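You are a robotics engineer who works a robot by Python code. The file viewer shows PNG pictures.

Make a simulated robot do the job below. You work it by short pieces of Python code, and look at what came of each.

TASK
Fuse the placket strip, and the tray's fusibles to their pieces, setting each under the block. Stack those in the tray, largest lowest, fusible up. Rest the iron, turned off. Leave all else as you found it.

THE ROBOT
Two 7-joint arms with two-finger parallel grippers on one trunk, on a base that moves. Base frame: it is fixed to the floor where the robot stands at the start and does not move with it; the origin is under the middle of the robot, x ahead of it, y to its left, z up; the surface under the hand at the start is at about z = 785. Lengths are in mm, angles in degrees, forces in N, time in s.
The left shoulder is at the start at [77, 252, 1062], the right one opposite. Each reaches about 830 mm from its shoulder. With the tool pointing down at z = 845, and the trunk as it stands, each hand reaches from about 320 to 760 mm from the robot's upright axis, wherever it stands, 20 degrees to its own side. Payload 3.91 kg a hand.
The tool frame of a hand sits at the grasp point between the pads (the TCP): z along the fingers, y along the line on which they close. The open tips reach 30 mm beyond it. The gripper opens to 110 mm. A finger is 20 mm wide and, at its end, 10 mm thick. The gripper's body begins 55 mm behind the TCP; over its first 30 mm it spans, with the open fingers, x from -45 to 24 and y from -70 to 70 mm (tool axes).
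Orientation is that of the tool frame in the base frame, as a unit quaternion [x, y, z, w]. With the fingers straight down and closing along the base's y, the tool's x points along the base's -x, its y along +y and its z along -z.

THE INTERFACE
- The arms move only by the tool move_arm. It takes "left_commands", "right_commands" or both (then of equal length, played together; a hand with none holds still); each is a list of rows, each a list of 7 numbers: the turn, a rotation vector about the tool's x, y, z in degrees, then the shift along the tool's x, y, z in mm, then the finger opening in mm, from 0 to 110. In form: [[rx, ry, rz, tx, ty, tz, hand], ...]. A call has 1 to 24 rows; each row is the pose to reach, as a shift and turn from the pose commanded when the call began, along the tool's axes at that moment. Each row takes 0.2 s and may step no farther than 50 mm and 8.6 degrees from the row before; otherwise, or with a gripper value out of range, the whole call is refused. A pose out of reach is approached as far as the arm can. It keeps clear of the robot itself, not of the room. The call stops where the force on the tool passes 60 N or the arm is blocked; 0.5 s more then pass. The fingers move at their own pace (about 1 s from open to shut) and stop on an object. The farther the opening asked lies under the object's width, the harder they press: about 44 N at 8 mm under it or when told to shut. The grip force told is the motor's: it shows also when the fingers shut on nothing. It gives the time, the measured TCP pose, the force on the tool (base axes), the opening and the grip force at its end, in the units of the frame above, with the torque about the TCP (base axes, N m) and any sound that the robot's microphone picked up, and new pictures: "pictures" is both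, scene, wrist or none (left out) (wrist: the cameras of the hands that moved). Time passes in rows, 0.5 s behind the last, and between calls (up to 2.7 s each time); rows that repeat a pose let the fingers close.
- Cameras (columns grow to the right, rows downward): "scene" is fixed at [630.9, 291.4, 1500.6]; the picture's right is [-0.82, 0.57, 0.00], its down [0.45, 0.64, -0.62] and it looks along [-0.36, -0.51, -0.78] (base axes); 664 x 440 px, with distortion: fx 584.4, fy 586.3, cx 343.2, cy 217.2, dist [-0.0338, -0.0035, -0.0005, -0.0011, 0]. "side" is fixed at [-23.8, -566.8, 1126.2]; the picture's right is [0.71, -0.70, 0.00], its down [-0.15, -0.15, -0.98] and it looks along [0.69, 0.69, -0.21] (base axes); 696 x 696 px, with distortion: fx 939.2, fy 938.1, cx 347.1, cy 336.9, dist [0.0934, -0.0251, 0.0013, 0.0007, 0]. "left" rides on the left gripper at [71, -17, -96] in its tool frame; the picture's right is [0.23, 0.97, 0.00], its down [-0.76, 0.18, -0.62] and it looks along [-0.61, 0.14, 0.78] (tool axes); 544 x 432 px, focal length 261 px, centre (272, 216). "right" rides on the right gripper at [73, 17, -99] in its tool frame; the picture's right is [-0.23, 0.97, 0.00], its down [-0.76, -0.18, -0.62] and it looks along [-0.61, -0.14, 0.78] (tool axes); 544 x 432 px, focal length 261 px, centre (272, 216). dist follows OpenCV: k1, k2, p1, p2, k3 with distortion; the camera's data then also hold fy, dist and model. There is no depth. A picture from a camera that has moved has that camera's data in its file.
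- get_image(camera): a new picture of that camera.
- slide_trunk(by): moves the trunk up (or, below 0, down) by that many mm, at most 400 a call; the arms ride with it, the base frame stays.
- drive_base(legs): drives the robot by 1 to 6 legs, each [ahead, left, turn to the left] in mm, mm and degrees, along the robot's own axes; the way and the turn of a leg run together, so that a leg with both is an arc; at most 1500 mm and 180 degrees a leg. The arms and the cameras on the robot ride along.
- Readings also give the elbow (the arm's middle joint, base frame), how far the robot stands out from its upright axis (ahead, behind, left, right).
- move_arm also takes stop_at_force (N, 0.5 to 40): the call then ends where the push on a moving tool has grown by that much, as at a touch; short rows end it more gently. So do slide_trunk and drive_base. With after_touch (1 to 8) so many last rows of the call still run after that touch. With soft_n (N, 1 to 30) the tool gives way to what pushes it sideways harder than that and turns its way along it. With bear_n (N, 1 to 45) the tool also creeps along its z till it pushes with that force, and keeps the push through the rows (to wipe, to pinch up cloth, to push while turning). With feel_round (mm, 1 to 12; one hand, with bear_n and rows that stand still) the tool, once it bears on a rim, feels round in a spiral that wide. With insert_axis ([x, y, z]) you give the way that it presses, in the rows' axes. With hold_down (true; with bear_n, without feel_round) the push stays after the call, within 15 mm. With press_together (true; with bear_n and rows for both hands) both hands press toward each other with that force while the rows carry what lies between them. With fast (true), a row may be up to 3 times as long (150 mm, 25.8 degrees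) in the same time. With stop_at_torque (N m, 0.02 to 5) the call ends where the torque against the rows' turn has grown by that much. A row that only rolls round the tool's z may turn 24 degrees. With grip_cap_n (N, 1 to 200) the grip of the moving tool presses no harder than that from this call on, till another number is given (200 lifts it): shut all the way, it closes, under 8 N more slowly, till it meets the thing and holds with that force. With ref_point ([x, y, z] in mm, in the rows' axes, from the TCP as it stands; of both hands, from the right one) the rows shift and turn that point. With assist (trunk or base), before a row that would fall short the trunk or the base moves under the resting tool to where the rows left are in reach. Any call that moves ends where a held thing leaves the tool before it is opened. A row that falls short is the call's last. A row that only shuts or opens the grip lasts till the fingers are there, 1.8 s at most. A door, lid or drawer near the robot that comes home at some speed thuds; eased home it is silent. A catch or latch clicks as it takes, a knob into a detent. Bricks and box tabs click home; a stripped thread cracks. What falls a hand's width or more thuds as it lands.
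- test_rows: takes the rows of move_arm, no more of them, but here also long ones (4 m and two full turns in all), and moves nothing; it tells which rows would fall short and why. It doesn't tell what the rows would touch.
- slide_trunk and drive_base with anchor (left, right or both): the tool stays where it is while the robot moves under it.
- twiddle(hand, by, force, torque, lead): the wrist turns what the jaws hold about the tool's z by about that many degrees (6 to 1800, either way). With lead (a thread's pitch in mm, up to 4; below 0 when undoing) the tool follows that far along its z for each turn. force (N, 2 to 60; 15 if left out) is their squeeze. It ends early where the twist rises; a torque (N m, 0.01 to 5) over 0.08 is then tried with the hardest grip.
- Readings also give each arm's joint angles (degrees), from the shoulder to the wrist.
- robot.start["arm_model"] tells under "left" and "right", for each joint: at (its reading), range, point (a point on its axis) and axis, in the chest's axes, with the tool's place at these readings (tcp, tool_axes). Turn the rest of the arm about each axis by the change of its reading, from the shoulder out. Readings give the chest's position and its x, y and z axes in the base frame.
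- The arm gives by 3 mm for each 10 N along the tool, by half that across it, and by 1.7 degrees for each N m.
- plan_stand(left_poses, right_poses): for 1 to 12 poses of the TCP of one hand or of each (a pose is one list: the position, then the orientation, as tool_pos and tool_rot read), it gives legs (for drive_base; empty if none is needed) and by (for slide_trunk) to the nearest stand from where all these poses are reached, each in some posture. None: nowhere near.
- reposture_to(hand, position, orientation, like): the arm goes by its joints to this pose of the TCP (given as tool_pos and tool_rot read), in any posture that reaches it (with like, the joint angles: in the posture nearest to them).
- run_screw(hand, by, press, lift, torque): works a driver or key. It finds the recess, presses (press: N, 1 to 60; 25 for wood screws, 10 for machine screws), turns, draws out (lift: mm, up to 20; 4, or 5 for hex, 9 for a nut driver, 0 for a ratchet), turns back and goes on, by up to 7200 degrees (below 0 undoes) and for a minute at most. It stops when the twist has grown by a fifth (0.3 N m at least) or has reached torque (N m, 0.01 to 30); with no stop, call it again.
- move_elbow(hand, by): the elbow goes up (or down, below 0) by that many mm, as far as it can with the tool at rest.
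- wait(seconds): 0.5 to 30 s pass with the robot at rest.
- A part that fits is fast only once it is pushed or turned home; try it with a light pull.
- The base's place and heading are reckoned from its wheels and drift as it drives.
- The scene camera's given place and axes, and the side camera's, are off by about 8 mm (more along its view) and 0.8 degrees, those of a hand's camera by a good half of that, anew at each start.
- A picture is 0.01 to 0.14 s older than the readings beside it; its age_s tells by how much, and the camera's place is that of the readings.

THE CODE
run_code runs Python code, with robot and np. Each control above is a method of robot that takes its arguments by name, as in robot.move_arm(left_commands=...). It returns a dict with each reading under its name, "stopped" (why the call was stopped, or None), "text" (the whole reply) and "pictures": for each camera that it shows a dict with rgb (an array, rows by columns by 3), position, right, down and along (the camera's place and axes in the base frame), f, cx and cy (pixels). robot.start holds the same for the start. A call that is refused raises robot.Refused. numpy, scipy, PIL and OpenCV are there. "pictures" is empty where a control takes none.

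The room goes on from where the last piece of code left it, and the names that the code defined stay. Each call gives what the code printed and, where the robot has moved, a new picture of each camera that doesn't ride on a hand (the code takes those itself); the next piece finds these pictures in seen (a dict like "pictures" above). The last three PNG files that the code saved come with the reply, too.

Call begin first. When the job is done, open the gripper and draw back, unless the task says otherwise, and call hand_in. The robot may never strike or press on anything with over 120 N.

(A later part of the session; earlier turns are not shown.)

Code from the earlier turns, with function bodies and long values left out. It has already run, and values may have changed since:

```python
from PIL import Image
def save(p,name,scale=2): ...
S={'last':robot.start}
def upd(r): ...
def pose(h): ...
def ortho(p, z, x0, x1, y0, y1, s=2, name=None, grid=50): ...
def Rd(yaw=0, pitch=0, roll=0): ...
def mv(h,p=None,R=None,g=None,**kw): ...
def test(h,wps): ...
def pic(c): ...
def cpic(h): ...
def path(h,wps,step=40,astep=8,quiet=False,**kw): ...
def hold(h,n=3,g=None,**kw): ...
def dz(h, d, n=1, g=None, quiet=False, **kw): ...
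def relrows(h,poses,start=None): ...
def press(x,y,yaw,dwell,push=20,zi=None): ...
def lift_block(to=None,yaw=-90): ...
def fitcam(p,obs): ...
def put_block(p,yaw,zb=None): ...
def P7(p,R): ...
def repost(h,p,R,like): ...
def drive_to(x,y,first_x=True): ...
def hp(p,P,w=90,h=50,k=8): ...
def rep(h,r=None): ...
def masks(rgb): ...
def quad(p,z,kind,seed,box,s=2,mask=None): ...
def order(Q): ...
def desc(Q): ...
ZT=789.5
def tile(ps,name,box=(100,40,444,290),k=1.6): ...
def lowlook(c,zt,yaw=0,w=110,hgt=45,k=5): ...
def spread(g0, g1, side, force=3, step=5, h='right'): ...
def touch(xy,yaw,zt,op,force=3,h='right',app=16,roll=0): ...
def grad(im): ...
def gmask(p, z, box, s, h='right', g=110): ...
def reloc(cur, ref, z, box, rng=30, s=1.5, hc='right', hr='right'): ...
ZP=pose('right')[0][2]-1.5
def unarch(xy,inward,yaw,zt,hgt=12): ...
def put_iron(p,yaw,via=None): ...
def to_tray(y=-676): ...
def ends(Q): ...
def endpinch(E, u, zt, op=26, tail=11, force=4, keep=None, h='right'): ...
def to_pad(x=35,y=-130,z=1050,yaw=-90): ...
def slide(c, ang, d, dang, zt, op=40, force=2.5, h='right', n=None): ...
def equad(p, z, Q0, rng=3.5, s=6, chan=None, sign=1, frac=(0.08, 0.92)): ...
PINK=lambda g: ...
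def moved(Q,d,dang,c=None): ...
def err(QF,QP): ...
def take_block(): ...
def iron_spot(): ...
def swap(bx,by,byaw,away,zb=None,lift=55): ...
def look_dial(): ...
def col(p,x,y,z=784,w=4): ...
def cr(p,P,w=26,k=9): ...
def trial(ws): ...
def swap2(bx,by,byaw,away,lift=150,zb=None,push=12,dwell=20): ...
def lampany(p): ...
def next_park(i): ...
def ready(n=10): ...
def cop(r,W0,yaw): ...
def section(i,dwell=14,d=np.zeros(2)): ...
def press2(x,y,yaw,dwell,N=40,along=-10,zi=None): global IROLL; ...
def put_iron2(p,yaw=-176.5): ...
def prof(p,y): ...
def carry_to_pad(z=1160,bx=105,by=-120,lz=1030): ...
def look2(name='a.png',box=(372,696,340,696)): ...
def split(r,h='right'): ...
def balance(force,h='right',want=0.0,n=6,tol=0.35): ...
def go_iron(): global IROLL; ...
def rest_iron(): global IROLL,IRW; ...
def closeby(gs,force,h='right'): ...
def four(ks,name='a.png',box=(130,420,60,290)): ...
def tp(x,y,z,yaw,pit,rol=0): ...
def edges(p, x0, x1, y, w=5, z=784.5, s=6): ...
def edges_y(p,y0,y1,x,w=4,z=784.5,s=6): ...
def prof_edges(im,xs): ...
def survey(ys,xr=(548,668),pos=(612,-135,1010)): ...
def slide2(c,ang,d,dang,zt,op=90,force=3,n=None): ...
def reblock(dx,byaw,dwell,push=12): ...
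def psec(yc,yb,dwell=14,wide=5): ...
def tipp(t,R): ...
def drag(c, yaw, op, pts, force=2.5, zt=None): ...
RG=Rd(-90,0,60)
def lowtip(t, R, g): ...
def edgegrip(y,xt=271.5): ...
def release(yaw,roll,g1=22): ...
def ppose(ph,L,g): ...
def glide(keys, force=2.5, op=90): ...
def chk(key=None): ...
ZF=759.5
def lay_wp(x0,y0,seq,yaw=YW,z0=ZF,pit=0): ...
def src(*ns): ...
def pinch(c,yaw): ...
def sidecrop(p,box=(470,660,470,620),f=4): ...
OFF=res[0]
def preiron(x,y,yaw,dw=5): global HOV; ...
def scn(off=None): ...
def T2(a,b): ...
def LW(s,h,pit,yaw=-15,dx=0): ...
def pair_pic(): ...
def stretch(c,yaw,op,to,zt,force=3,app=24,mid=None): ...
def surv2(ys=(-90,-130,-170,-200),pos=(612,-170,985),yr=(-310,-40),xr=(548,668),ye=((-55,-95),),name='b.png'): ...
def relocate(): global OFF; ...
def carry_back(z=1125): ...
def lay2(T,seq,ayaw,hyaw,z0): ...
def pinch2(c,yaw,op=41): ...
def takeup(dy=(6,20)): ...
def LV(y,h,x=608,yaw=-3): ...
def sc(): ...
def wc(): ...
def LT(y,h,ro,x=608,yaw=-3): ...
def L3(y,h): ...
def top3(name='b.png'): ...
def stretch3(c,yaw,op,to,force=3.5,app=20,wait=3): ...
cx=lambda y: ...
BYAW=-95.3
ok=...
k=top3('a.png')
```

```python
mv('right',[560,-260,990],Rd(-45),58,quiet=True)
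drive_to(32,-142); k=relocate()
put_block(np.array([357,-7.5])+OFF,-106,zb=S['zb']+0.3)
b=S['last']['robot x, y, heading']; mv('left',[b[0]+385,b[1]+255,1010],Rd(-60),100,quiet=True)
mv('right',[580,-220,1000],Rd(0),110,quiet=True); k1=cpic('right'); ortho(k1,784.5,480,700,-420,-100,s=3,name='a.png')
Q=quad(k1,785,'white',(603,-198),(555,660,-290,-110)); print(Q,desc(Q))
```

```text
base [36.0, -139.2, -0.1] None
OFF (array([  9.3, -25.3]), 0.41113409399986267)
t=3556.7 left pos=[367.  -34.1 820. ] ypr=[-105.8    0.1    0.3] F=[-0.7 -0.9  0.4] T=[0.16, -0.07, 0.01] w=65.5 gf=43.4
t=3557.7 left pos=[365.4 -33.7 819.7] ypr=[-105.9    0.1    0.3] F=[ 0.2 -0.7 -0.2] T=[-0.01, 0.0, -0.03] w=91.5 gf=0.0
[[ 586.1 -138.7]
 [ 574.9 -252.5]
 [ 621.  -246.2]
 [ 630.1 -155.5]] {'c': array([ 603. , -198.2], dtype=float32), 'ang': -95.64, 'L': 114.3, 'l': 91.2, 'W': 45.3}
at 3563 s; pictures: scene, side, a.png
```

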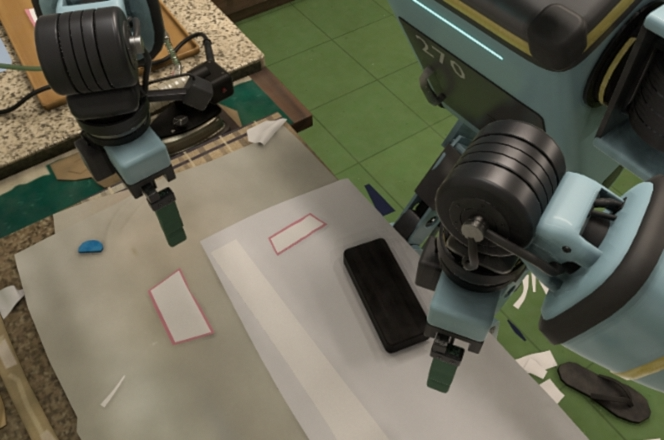

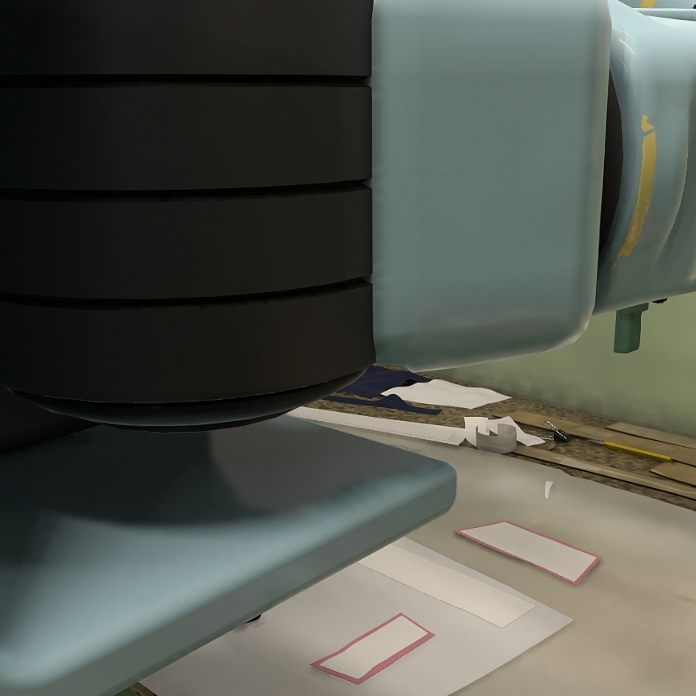

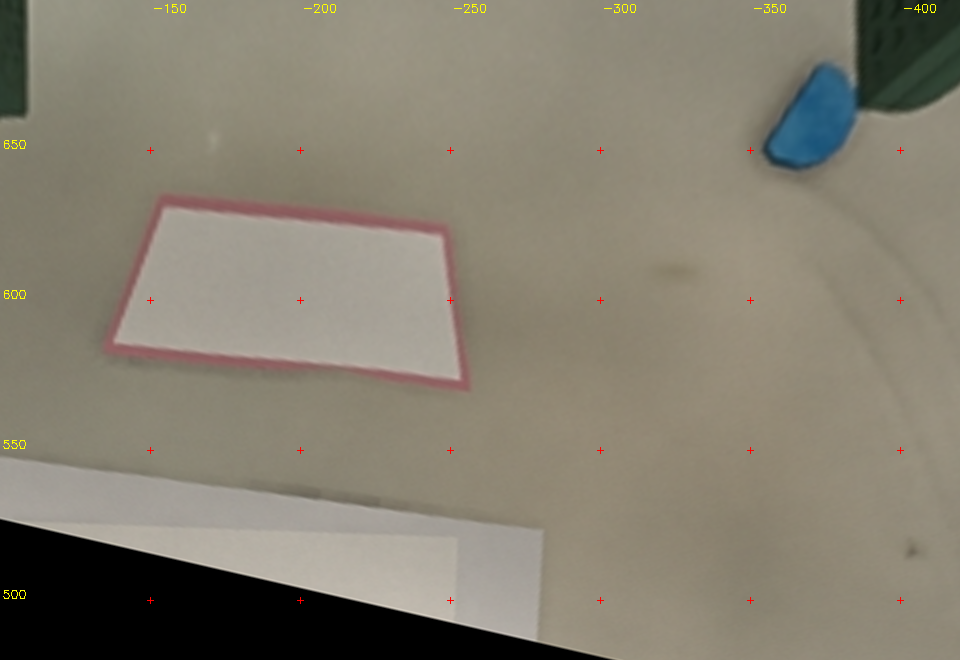

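```python
CS=np.array([523.5,-281.]); UC=np.array([72,27.])
K0=(5.6,-28.7,44.2); keys=[K0,(20,40,26),(55,62,20),(90,95,22),(90,200,22)]
c,q=ppose(*K0); print(c)
r=mv('right',[c[0],c[1],ZP+60],Rd(-5.6),40,quiet=True); hold('right',2,40)
r=test('right',[(list(ppose(*k)[0])+[ZP],Rd(-k[0]),40) for k in keys]); assert 'every row' in r['text']
touch(c,-5.6,ZP+1.5,40,2.5,app=10); balance(4,tol=0.5,n=3)
assert pose('right')[0][2]<ZP+4.5
for i in range(4): glide(keys[i:i+2],op=40)
k=chk()
dz('right',4,2,quiet=True); dz('right',30,2,quiet=True)
mv('right',[400,-330,960],Rd(-90),60,quiet=True)
drive_to(-190,-262)
mv('right',[350,-310,960],Rd(-90),110,quiet=True); k=cpic('right')
ortho(k,784.5,220,520,-440,-160,s=3,name='b.png'); Q=quad(k,785,'white',(385,-330),(300,470,-375,-290)); print(Q,desc(Q))
```

```text
[ 604.2 -187.7]
t=3564.8 right pos=[ 604.1 -188.5  875.5] ypr=[-5.7 -0.   0. ] F=[0.1 0.1 0.2] T=[0.01, -0.01, 0.01] w=39.8 gf=0.1
every row is in reach
t=3569.0 right pos=[ 603.3 -187.7  815.7] ypr=[-5.6 -0.   0.1] F=[ 0.  -0.7  2.5] T=[-0.02, 0.01, 0.03] w=39.8 gf=0.1
split [-0.14] t=3570.0 right pos=[ 603.3 -187.8  815.7] ypr=[-5.6 -0.   0.1] F=[-0.8 -0.5  4.8] T=[-0.03, 0.04, 0.0] w=39.8 gf=0.2
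13 rows
t=3573.0 right pos=[ 582.7 -269.1  816.2] ypr=[-20.3   0.1   0.2] F=[0.2 0.8 3.8] T=[-0.02, -0.03, -0.01] w=39.3 gf=0.0
19 rows
t=3577.2 right pos=[ 557.9 -315.3  816.9] ypr=[-54.9  -0.    0.3] F=[-0.1 -0.1  1.5] T=[-0.04, 0.0, -0.01] w=39.5 gf=0.2
19 rows
t=3581.2 right pos=[ 500.8 -332.4  816.9] ypr=[-90.1  -0.4   0.1] F=[ 1.3 -0.7  2.2] T=[-0.03, 0.02, 0.02] w=39.4 gf=0.1
16 rows
t=3584.9 right pos=[ 395.5 -331.5  817.3] ypr=[-90.3  -0.4   0.2] F=[ 1.7 -0.4  4. ] T=[-0.06, 0.0, 0.0] w=39.4 gf=0.0
base [-193.3, -258.6, -0.3] None
[[ 444.7 -307.5]
 [ 330.6 -307.5]
 [ 341.6 -353. ]
 [ 432.6 -353. ]] {'c': array([ 387.3, -330.2], dtype=float32), 'ang': 180.0, 'L': 114.1, 'l': 91.0, 'W': 45.5}
at 3593 s; pictures: scene, side, r.png, a.png, b.png
```

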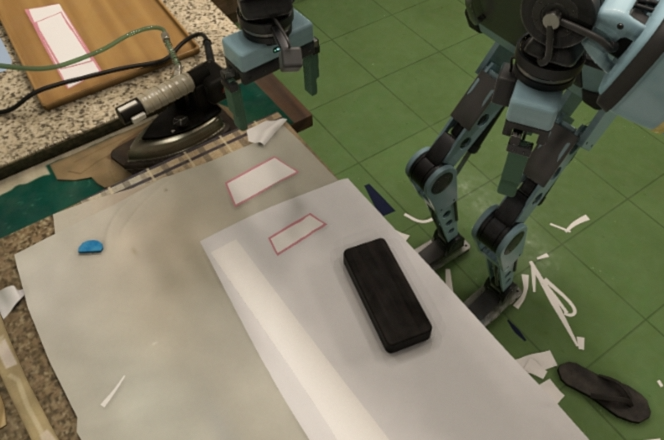

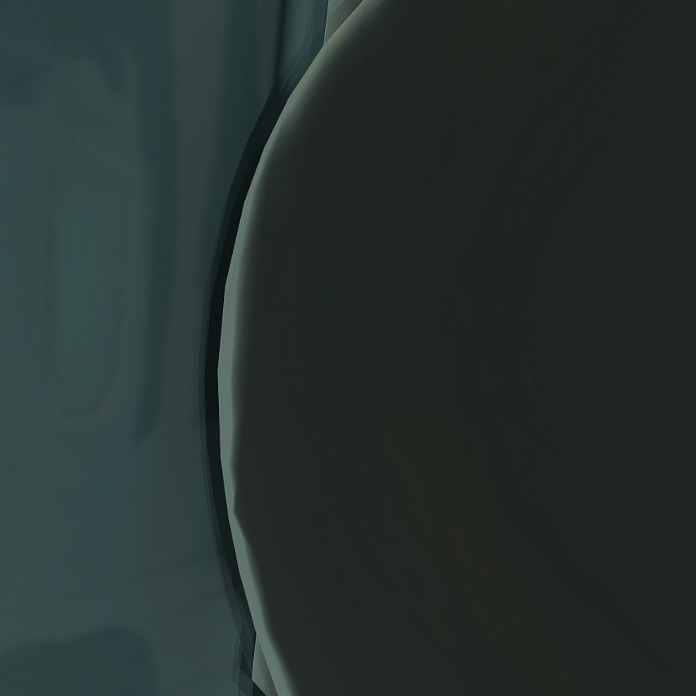

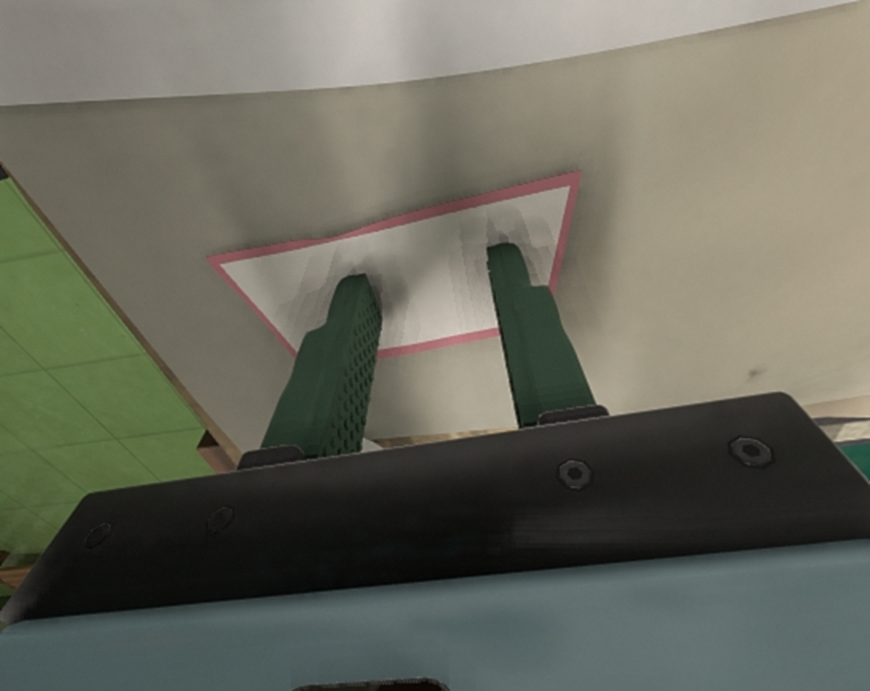

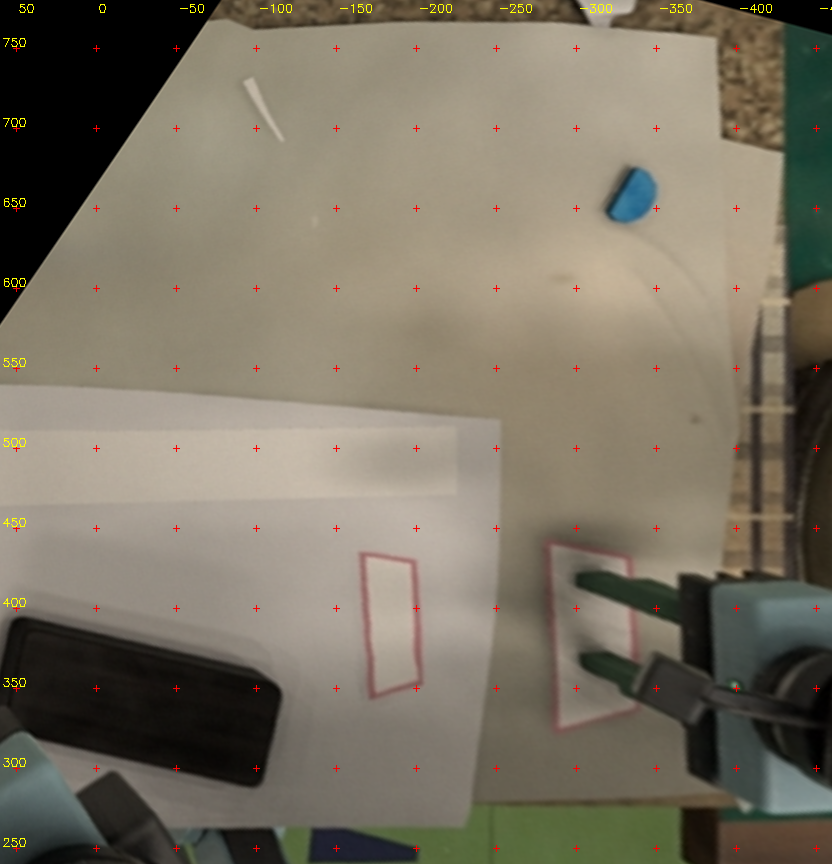

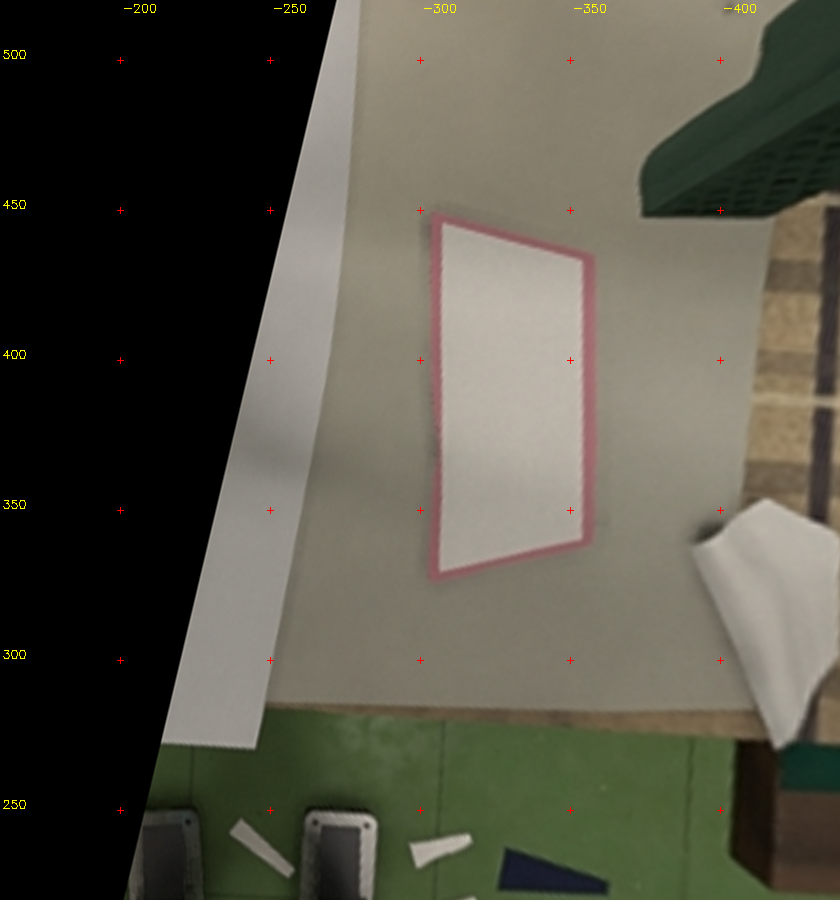

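```python
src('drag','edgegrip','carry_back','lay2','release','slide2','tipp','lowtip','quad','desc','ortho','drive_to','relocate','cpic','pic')
print(ZP,ZT,ZF,RG)
rep(robot.wait(0.5))
```

```text
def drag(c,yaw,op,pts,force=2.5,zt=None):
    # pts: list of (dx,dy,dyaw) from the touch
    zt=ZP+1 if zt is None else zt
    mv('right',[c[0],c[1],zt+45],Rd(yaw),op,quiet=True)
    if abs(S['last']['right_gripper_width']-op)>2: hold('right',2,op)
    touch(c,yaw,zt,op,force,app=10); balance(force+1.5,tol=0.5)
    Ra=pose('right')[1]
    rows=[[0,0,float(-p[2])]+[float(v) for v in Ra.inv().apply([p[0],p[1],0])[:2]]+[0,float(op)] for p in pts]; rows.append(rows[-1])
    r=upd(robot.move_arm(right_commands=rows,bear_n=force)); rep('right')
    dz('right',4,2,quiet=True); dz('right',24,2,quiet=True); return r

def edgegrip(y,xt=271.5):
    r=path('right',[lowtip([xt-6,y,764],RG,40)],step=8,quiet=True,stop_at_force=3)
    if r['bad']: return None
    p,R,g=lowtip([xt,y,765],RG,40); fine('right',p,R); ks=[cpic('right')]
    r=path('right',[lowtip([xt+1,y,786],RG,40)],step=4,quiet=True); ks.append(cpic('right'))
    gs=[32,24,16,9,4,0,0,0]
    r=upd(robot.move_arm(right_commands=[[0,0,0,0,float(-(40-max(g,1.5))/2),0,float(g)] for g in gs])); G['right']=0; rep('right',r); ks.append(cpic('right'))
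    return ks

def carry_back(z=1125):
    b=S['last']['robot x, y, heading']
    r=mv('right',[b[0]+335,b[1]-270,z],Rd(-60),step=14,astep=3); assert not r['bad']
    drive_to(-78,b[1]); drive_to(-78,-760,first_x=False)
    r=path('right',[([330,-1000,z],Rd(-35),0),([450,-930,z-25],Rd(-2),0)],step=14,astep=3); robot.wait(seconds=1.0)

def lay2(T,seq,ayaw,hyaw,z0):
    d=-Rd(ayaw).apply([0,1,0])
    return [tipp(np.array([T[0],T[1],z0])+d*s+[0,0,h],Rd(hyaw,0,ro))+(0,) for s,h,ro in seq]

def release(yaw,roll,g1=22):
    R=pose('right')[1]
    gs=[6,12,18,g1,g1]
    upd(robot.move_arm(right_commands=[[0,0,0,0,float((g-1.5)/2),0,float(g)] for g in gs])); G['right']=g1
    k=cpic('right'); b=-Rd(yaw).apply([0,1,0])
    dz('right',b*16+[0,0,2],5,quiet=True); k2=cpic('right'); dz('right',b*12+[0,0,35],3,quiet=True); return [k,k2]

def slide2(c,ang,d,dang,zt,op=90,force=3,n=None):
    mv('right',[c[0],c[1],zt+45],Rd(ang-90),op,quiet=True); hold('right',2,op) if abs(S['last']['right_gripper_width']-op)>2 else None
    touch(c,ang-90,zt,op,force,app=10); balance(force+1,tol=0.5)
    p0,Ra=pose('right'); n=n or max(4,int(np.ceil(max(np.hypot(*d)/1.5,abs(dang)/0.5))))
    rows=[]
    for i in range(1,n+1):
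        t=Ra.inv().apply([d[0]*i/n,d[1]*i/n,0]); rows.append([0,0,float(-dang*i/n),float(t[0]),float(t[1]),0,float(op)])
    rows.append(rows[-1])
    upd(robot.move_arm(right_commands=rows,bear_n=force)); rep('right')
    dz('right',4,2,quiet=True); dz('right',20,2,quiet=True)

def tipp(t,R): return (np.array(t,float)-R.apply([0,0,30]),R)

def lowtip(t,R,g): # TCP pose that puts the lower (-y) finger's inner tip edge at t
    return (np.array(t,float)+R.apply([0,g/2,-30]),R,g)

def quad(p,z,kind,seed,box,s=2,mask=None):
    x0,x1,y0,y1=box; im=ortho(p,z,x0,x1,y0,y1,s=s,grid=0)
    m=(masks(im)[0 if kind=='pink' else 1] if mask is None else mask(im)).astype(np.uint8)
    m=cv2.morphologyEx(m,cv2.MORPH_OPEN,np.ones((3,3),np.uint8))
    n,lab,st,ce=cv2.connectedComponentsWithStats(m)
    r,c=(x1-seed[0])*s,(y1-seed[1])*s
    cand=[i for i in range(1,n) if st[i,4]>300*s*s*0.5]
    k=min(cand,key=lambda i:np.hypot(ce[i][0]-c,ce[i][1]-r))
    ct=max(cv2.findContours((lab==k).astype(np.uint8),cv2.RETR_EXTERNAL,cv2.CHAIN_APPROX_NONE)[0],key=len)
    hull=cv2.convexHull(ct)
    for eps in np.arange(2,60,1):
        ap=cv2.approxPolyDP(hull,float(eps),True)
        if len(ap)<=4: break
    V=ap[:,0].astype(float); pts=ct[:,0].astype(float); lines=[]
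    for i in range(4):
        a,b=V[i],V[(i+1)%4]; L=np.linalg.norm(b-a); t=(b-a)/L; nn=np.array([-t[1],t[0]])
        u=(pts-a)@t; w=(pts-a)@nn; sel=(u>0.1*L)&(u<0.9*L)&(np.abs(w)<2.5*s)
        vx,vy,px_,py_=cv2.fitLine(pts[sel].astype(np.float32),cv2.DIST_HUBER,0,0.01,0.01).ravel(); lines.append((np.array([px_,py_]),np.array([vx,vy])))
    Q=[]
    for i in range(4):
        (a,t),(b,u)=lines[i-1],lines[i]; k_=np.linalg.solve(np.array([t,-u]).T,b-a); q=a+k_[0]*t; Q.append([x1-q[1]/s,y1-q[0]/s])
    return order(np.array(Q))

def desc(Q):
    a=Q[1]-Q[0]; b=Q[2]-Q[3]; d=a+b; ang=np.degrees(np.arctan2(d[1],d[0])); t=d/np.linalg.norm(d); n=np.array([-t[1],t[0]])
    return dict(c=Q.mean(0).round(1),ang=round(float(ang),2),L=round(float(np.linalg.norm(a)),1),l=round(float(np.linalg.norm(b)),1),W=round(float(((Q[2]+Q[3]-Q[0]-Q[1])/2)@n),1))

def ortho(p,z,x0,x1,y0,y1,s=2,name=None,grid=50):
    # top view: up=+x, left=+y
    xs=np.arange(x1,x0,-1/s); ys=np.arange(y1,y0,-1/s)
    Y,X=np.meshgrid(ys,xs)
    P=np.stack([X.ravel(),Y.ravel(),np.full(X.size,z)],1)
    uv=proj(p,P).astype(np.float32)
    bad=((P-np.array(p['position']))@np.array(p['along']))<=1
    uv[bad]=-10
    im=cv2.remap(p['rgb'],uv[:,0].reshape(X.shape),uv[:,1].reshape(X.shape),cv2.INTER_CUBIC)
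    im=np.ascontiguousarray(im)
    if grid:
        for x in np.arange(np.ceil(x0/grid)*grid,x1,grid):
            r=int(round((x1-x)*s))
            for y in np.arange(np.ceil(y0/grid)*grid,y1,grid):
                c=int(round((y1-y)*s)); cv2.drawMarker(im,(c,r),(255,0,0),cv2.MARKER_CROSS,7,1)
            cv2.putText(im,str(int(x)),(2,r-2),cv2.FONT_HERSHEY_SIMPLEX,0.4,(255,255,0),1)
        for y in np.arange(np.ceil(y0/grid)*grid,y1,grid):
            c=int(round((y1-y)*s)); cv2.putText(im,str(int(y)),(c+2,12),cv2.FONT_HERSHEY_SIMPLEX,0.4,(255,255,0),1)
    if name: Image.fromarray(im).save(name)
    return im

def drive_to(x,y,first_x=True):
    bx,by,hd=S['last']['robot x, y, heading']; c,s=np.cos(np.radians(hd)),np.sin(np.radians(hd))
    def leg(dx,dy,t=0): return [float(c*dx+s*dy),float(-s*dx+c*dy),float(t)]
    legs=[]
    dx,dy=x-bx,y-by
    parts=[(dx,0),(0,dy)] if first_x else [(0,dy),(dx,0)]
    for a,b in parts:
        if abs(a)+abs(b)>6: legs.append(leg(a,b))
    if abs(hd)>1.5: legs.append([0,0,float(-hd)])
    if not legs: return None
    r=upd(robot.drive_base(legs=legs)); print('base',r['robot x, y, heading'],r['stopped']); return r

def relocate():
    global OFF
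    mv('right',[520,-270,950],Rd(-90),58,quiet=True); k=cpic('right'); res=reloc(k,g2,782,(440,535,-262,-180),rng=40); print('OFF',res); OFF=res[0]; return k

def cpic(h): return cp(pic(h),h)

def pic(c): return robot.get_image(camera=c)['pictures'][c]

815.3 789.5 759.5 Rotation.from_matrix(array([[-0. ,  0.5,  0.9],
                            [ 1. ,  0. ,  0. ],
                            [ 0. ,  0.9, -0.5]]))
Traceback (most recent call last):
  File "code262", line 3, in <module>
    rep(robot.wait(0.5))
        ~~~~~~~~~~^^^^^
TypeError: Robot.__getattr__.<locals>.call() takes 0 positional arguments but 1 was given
at 3593 s; pictures: none, as the robot has not moved
```

```python
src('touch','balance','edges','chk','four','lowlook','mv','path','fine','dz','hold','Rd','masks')
r=upd(robot.wait(seconds=0.5)); rep('right'); print(r['robot x, y, heading'])
k=cpic('right'); save(k,'a.png') if False else Image.fromarray(k['rgb']).save('a.png')
ortho(k,784.5,230,520,-450,-120,s=3,name='b.png',grid=20)
Image.fromarray(pic('scene')['rgb']).save('c.png')
```

```text
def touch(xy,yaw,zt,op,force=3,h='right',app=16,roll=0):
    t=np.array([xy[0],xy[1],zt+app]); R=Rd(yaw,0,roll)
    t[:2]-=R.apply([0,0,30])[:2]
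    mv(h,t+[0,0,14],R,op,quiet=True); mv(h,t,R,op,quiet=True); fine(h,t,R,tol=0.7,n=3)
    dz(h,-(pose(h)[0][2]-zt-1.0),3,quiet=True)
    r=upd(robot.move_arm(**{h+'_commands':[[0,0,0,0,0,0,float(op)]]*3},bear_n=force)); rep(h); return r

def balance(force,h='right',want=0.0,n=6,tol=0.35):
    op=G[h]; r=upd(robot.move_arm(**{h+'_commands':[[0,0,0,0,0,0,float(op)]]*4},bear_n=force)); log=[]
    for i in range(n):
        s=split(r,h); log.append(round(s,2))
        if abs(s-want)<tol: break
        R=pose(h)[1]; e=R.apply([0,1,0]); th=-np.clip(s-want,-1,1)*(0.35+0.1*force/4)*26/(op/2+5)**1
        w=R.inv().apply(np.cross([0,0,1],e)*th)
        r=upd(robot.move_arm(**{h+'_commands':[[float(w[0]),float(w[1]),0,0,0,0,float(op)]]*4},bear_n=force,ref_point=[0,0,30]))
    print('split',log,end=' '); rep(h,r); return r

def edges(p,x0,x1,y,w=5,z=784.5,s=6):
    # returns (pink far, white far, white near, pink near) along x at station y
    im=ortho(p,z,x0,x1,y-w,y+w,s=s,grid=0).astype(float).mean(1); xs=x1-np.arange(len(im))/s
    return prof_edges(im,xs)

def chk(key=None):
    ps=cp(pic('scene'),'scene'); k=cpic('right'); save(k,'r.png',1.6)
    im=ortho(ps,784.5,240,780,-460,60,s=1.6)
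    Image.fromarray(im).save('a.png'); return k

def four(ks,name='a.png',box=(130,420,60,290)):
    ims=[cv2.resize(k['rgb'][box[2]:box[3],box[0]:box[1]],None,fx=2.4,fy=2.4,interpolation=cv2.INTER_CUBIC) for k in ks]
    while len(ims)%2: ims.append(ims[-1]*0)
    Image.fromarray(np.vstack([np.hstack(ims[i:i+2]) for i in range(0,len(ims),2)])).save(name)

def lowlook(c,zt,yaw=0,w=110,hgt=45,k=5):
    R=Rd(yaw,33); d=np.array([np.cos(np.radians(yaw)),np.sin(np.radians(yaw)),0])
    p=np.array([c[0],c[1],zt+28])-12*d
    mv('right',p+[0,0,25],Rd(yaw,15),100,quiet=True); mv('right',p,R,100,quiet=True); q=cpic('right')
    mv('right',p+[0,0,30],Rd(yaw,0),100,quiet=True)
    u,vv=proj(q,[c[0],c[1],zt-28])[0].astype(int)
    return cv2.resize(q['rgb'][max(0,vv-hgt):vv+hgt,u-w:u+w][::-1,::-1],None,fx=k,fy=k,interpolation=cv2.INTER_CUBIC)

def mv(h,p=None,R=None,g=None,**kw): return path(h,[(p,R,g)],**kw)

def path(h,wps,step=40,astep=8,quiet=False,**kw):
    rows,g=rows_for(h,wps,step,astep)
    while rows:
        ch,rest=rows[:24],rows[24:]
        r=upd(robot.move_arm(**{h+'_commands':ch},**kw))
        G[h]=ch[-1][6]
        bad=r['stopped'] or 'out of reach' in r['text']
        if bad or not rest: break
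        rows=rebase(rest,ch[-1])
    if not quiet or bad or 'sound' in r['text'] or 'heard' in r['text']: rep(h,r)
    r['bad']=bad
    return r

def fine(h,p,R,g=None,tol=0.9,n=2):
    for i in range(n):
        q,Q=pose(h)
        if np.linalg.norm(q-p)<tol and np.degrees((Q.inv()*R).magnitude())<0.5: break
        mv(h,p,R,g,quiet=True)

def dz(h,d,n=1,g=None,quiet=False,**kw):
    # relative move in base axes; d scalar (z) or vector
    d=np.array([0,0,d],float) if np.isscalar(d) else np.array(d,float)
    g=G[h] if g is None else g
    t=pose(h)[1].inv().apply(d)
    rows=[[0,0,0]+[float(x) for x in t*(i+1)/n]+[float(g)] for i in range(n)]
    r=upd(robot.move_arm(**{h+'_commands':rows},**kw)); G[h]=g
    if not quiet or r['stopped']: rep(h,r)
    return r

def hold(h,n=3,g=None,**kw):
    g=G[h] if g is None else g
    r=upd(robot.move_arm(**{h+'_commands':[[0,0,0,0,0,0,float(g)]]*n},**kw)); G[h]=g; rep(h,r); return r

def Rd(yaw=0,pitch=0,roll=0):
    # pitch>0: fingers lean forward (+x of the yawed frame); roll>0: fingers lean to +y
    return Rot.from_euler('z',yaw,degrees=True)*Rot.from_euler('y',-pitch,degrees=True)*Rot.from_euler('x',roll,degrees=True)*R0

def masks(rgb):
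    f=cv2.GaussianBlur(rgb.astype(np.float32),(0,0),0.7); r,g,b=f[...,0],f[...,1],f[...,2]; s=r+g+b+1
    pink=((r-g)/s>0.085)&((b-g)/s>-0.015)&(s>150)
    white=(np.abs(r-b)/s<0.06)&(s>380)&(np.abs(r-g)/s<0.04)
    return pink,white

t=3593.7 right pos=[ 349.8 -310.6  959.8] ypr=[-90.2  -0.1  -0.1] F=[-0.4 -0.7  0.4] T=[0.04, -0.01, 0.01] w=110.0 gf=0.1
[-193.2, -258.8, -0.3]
at 3594 s; pictures: scene, side, a.png, b.png, c.png
```

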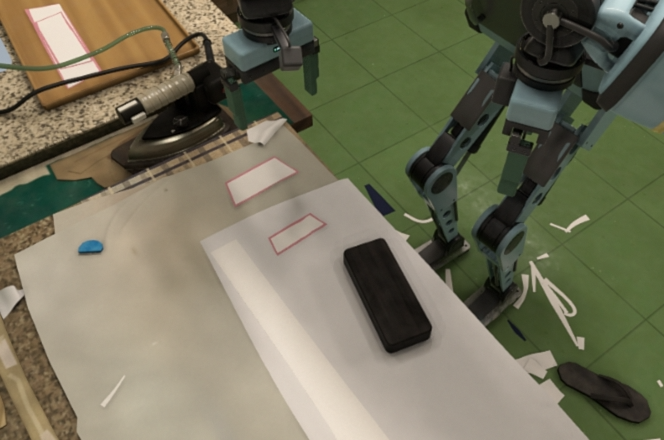

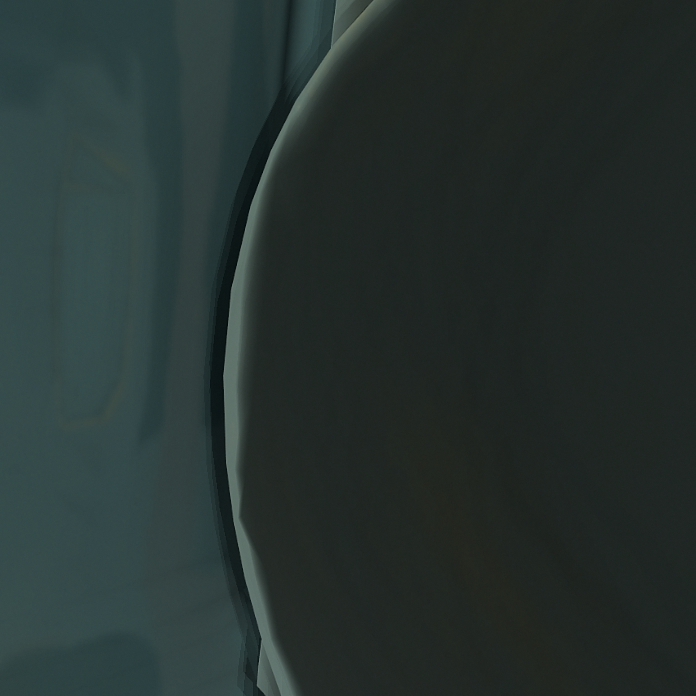

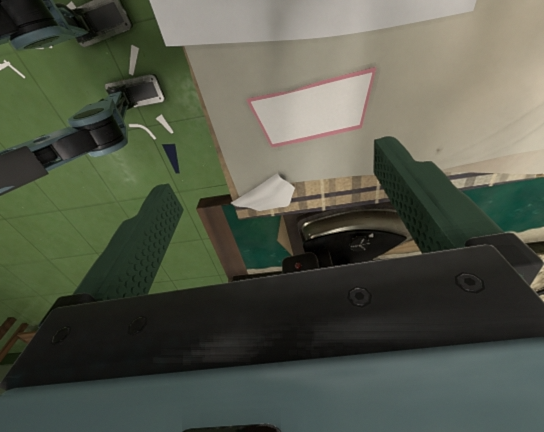

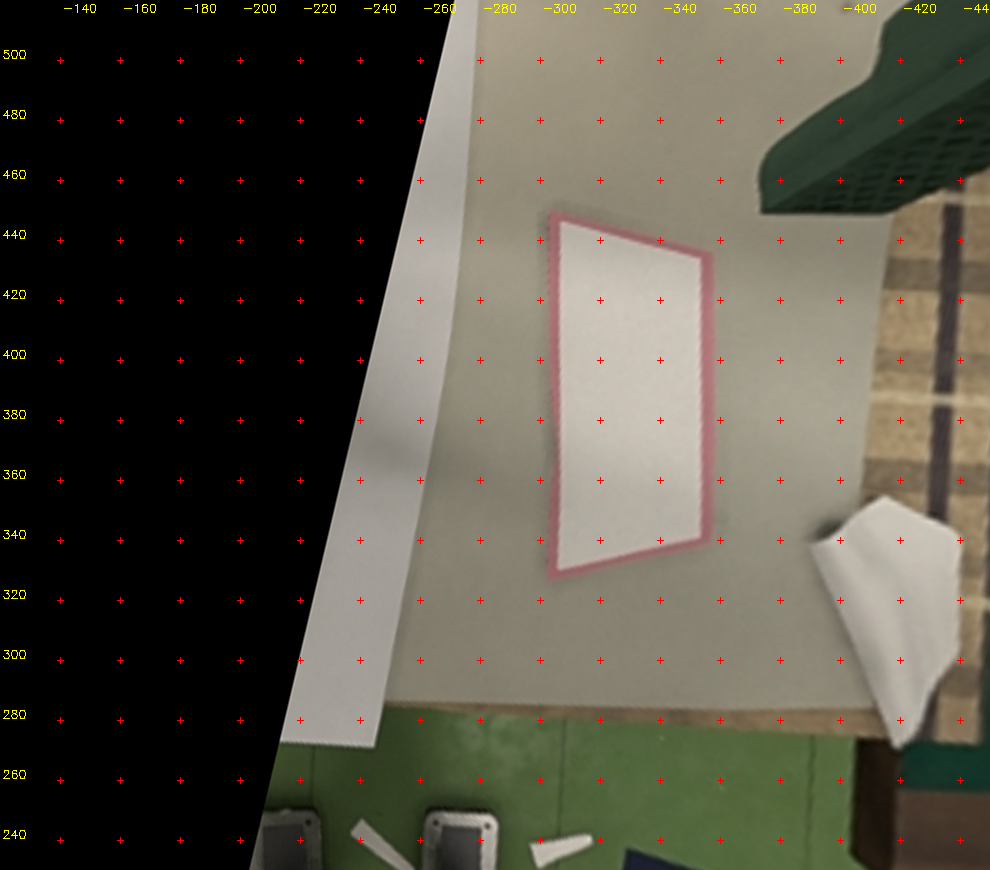

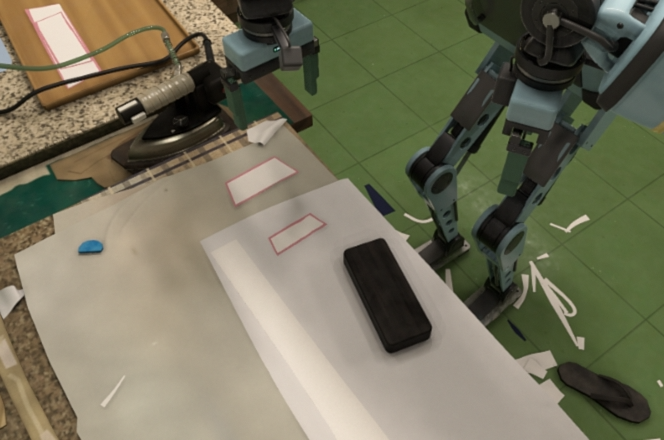

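```python
n=11
drag((401,-331),-90,40,[(-78*(i+1)/n,0,0) for i in range(n)])
mv('right',[300,-300,930],Rd(-90),110,quiet=True); hold('right',2,110)
k=cpic('right'); Image.fromarray(k['rgb']).save('a.png')
ortho(k,784.5,200,420,-430,-230,s=4,name='b.png',grid=20)
print(desc(quad(k,784.5,'pink',(310,-331),(220,420,-400,-280))))
```

```text
t=3599.5 right pos=[ 399.7 -330.7  817.3] ypr=[-89.8   0.2   0.2] F=[ 0.8 -1.   3.6] T=[-0.01, 0.05, 0.01] w=40.1 gf=0.4
split [-0.82, -0.6, 0.17] t=3602.5 right pos=[ 400.  -330.8  817.3] ypr=[-89.8  -0.2  -0.1] F=[-0.7 -0.5  4.8] T=[-0.03, 0.0, -0.04] w=40.3 gf=0.0
t=3605.1 right pos=[ 323.1 -331.1  816.1] ypr=[-89.8  -0.2   0. ] F=[ 1.2 -0.7  3.9] T=[-0.04, -0.08, 0.01] w=40.1 gf=0.2
t=3608.1 right pos=[ 300.1 -299.4  929.2] ypr=[-89.9   0.2  -0.3] F=[ 0.3 -0.6  0.5] T=[-0.01, -0.01, -0.02] w=110.1 gf=0.0
Traceback (most recent call last):
  File "code264", line 6, in <module>
    print(desc(quad(k,784.5,'pink',(310,-331),(220,420,-400,-280))))
               ~~~~^^^^^^^^^^^^^^^^^^^^^^^^^^^^^^^^^^^^^^^^^^^^^^^
  File "code53", line 31, in quad
    vx,vy,px_,py_=cv2.fitLine(pts[sel].astype(np.float32),cv2.DIST_HUBER,0,0.01,0.01).ravel(); lines.append((np.array([px_,py_]),np.array([vx,vy])))
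                  ~~~~~~~~~~~^^^^^^^^^^^^^^^^^^^^^^^^^^^^^^^^^^^^^^^^^^^^^^^^^^^^^^^^
cv2.error: OpenCV(4.12.0) /io/opencv/modules/imgproc/src/linefit.cpp:50: error: (-215:Assertion failed) count > 0 in function 'fitLine2D_wods'
at 3608 s; pictures: scene, side, a.png, b.png
```

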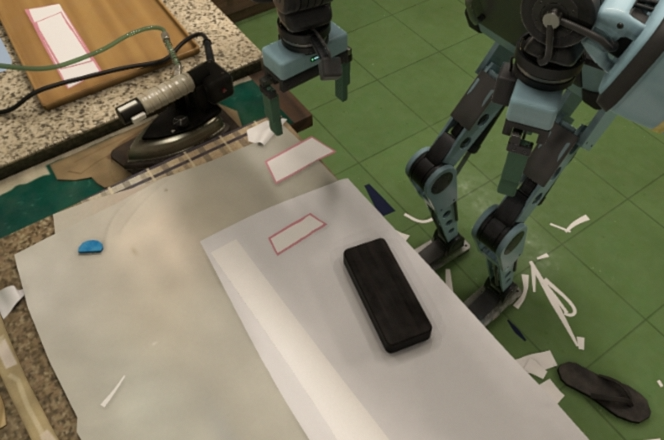

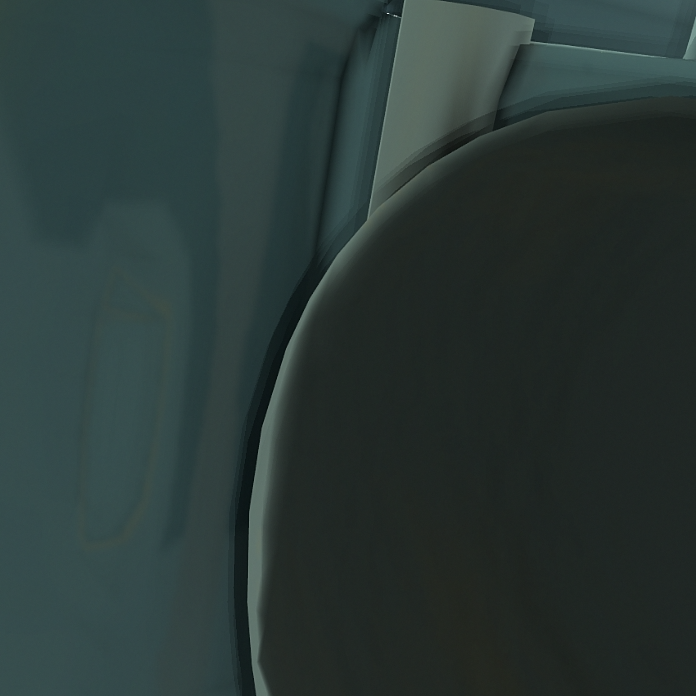

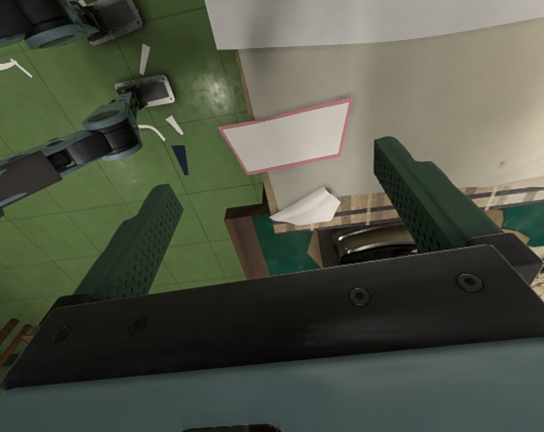

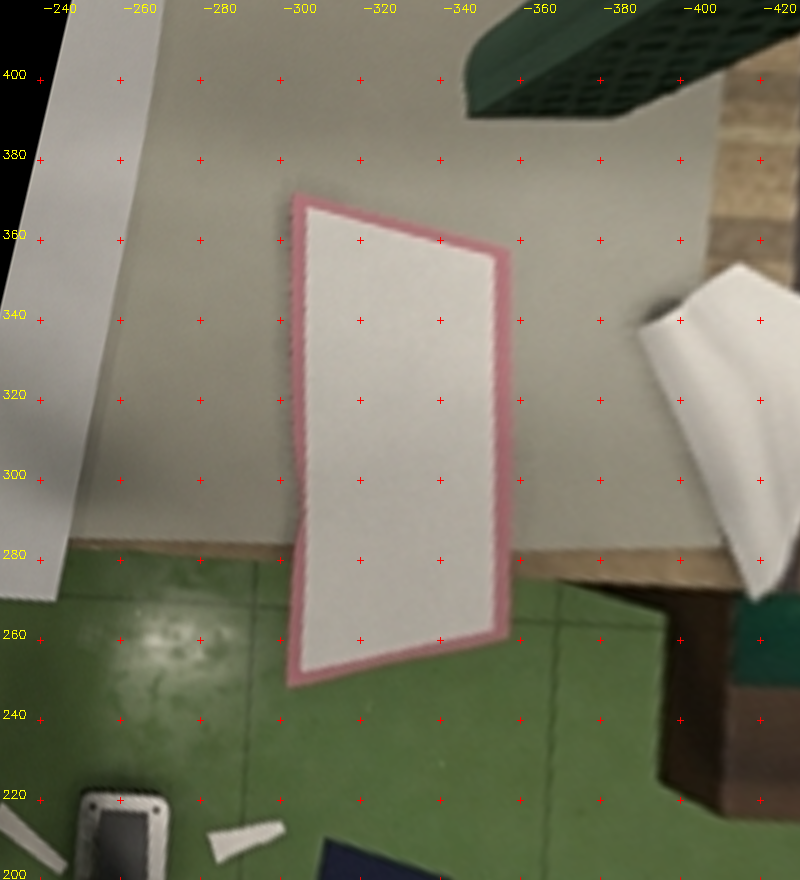

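```python
drive_to(-218,-260)
y=-331
mv('right',[270,y,930],Rd(-90,0,10),40)
k=cpic('right'); ortho(k,784.5,200,420,-430,-230,s=4,name='b.png',grid=20)
r=path('right',[tipp([238,y,860],Rd(-90,0,30))+(40,),lowtip([228,y,775],RG,40),lowtip([236,y,762],RG,40)],step=25)
k=cpic('right'); save(k,'a.png',1.6)
```

```text
base [-211.6, -261.4, -0.5] None
t=3610.2 right pos=[ 271.5 -331.2  932.2] ypr=[-89.9  -0.4   9.5] F=[ 0.  -1.1  0.1] T=[-0.01, -0.01, 0.0] w=40.3 gf=0.1
t=3612.4 right pos=[ 221.6 -333.1  791.4] ypr=[-90.    0.1  60.6] F=[-1.  -0.5 -0.7] T=[-0.02, 0.01, 0.01] w=40.3 gf=0.1
at 3612 s; pictures: scene, side, b.png, a.png
```

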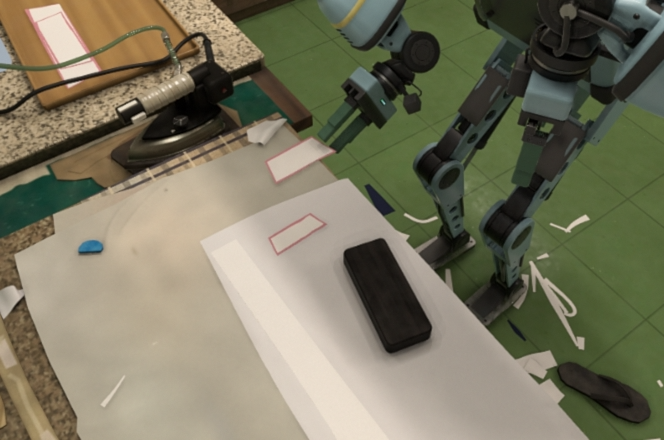

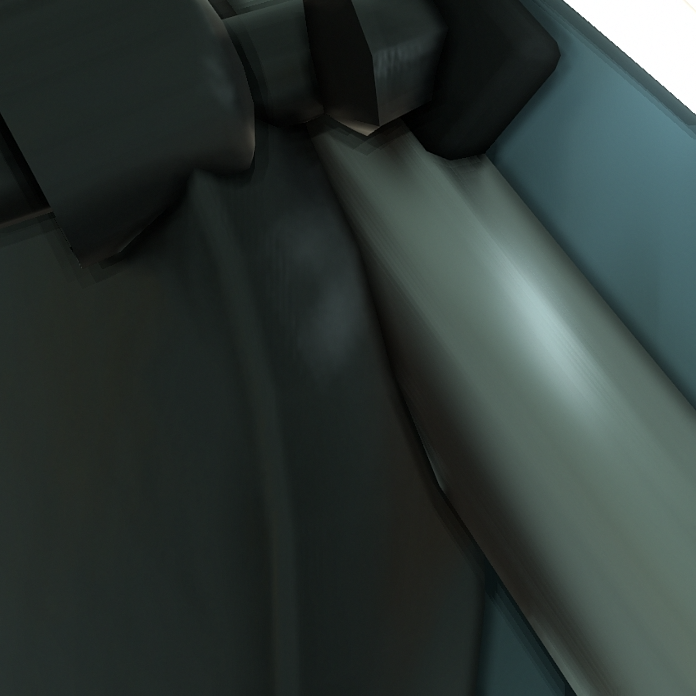

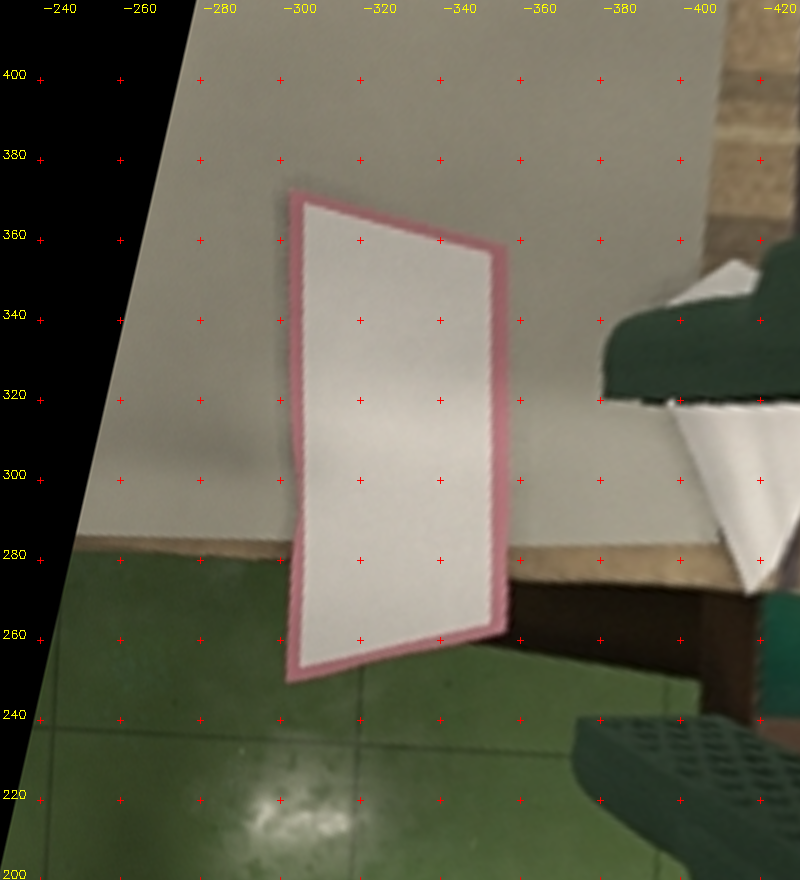

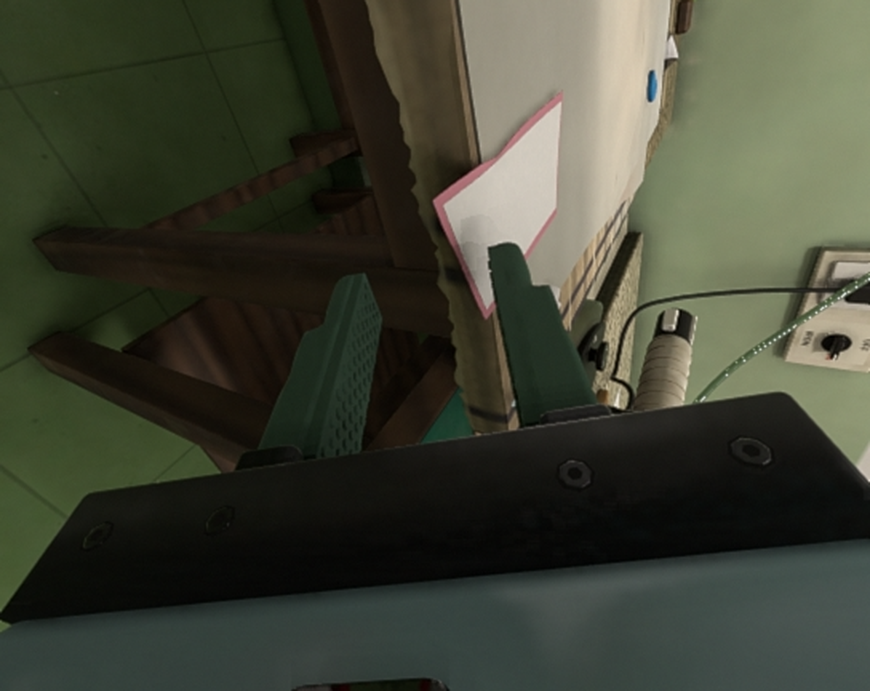

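```python
ks=edgegrip(-330,xt=272)
four(ks,box=(150,430,60,290)) if ks else print('blocked')
p,R=pose('right'); t0=p+R.apply([0,0,30]); print(t0)
```

```text
t=3618.8 right pos=[ 248.3 -330.8  804.3] ypr=[-90.4  -0.2  60.3] F=[ 1.  -0.3  3.8] T=[0.02, -0.12, 0.03] w=1.9 gf=43.9
[ 274.4 -330.9  789.4]
at 3619 s; pictures: scene, side, a.png
```

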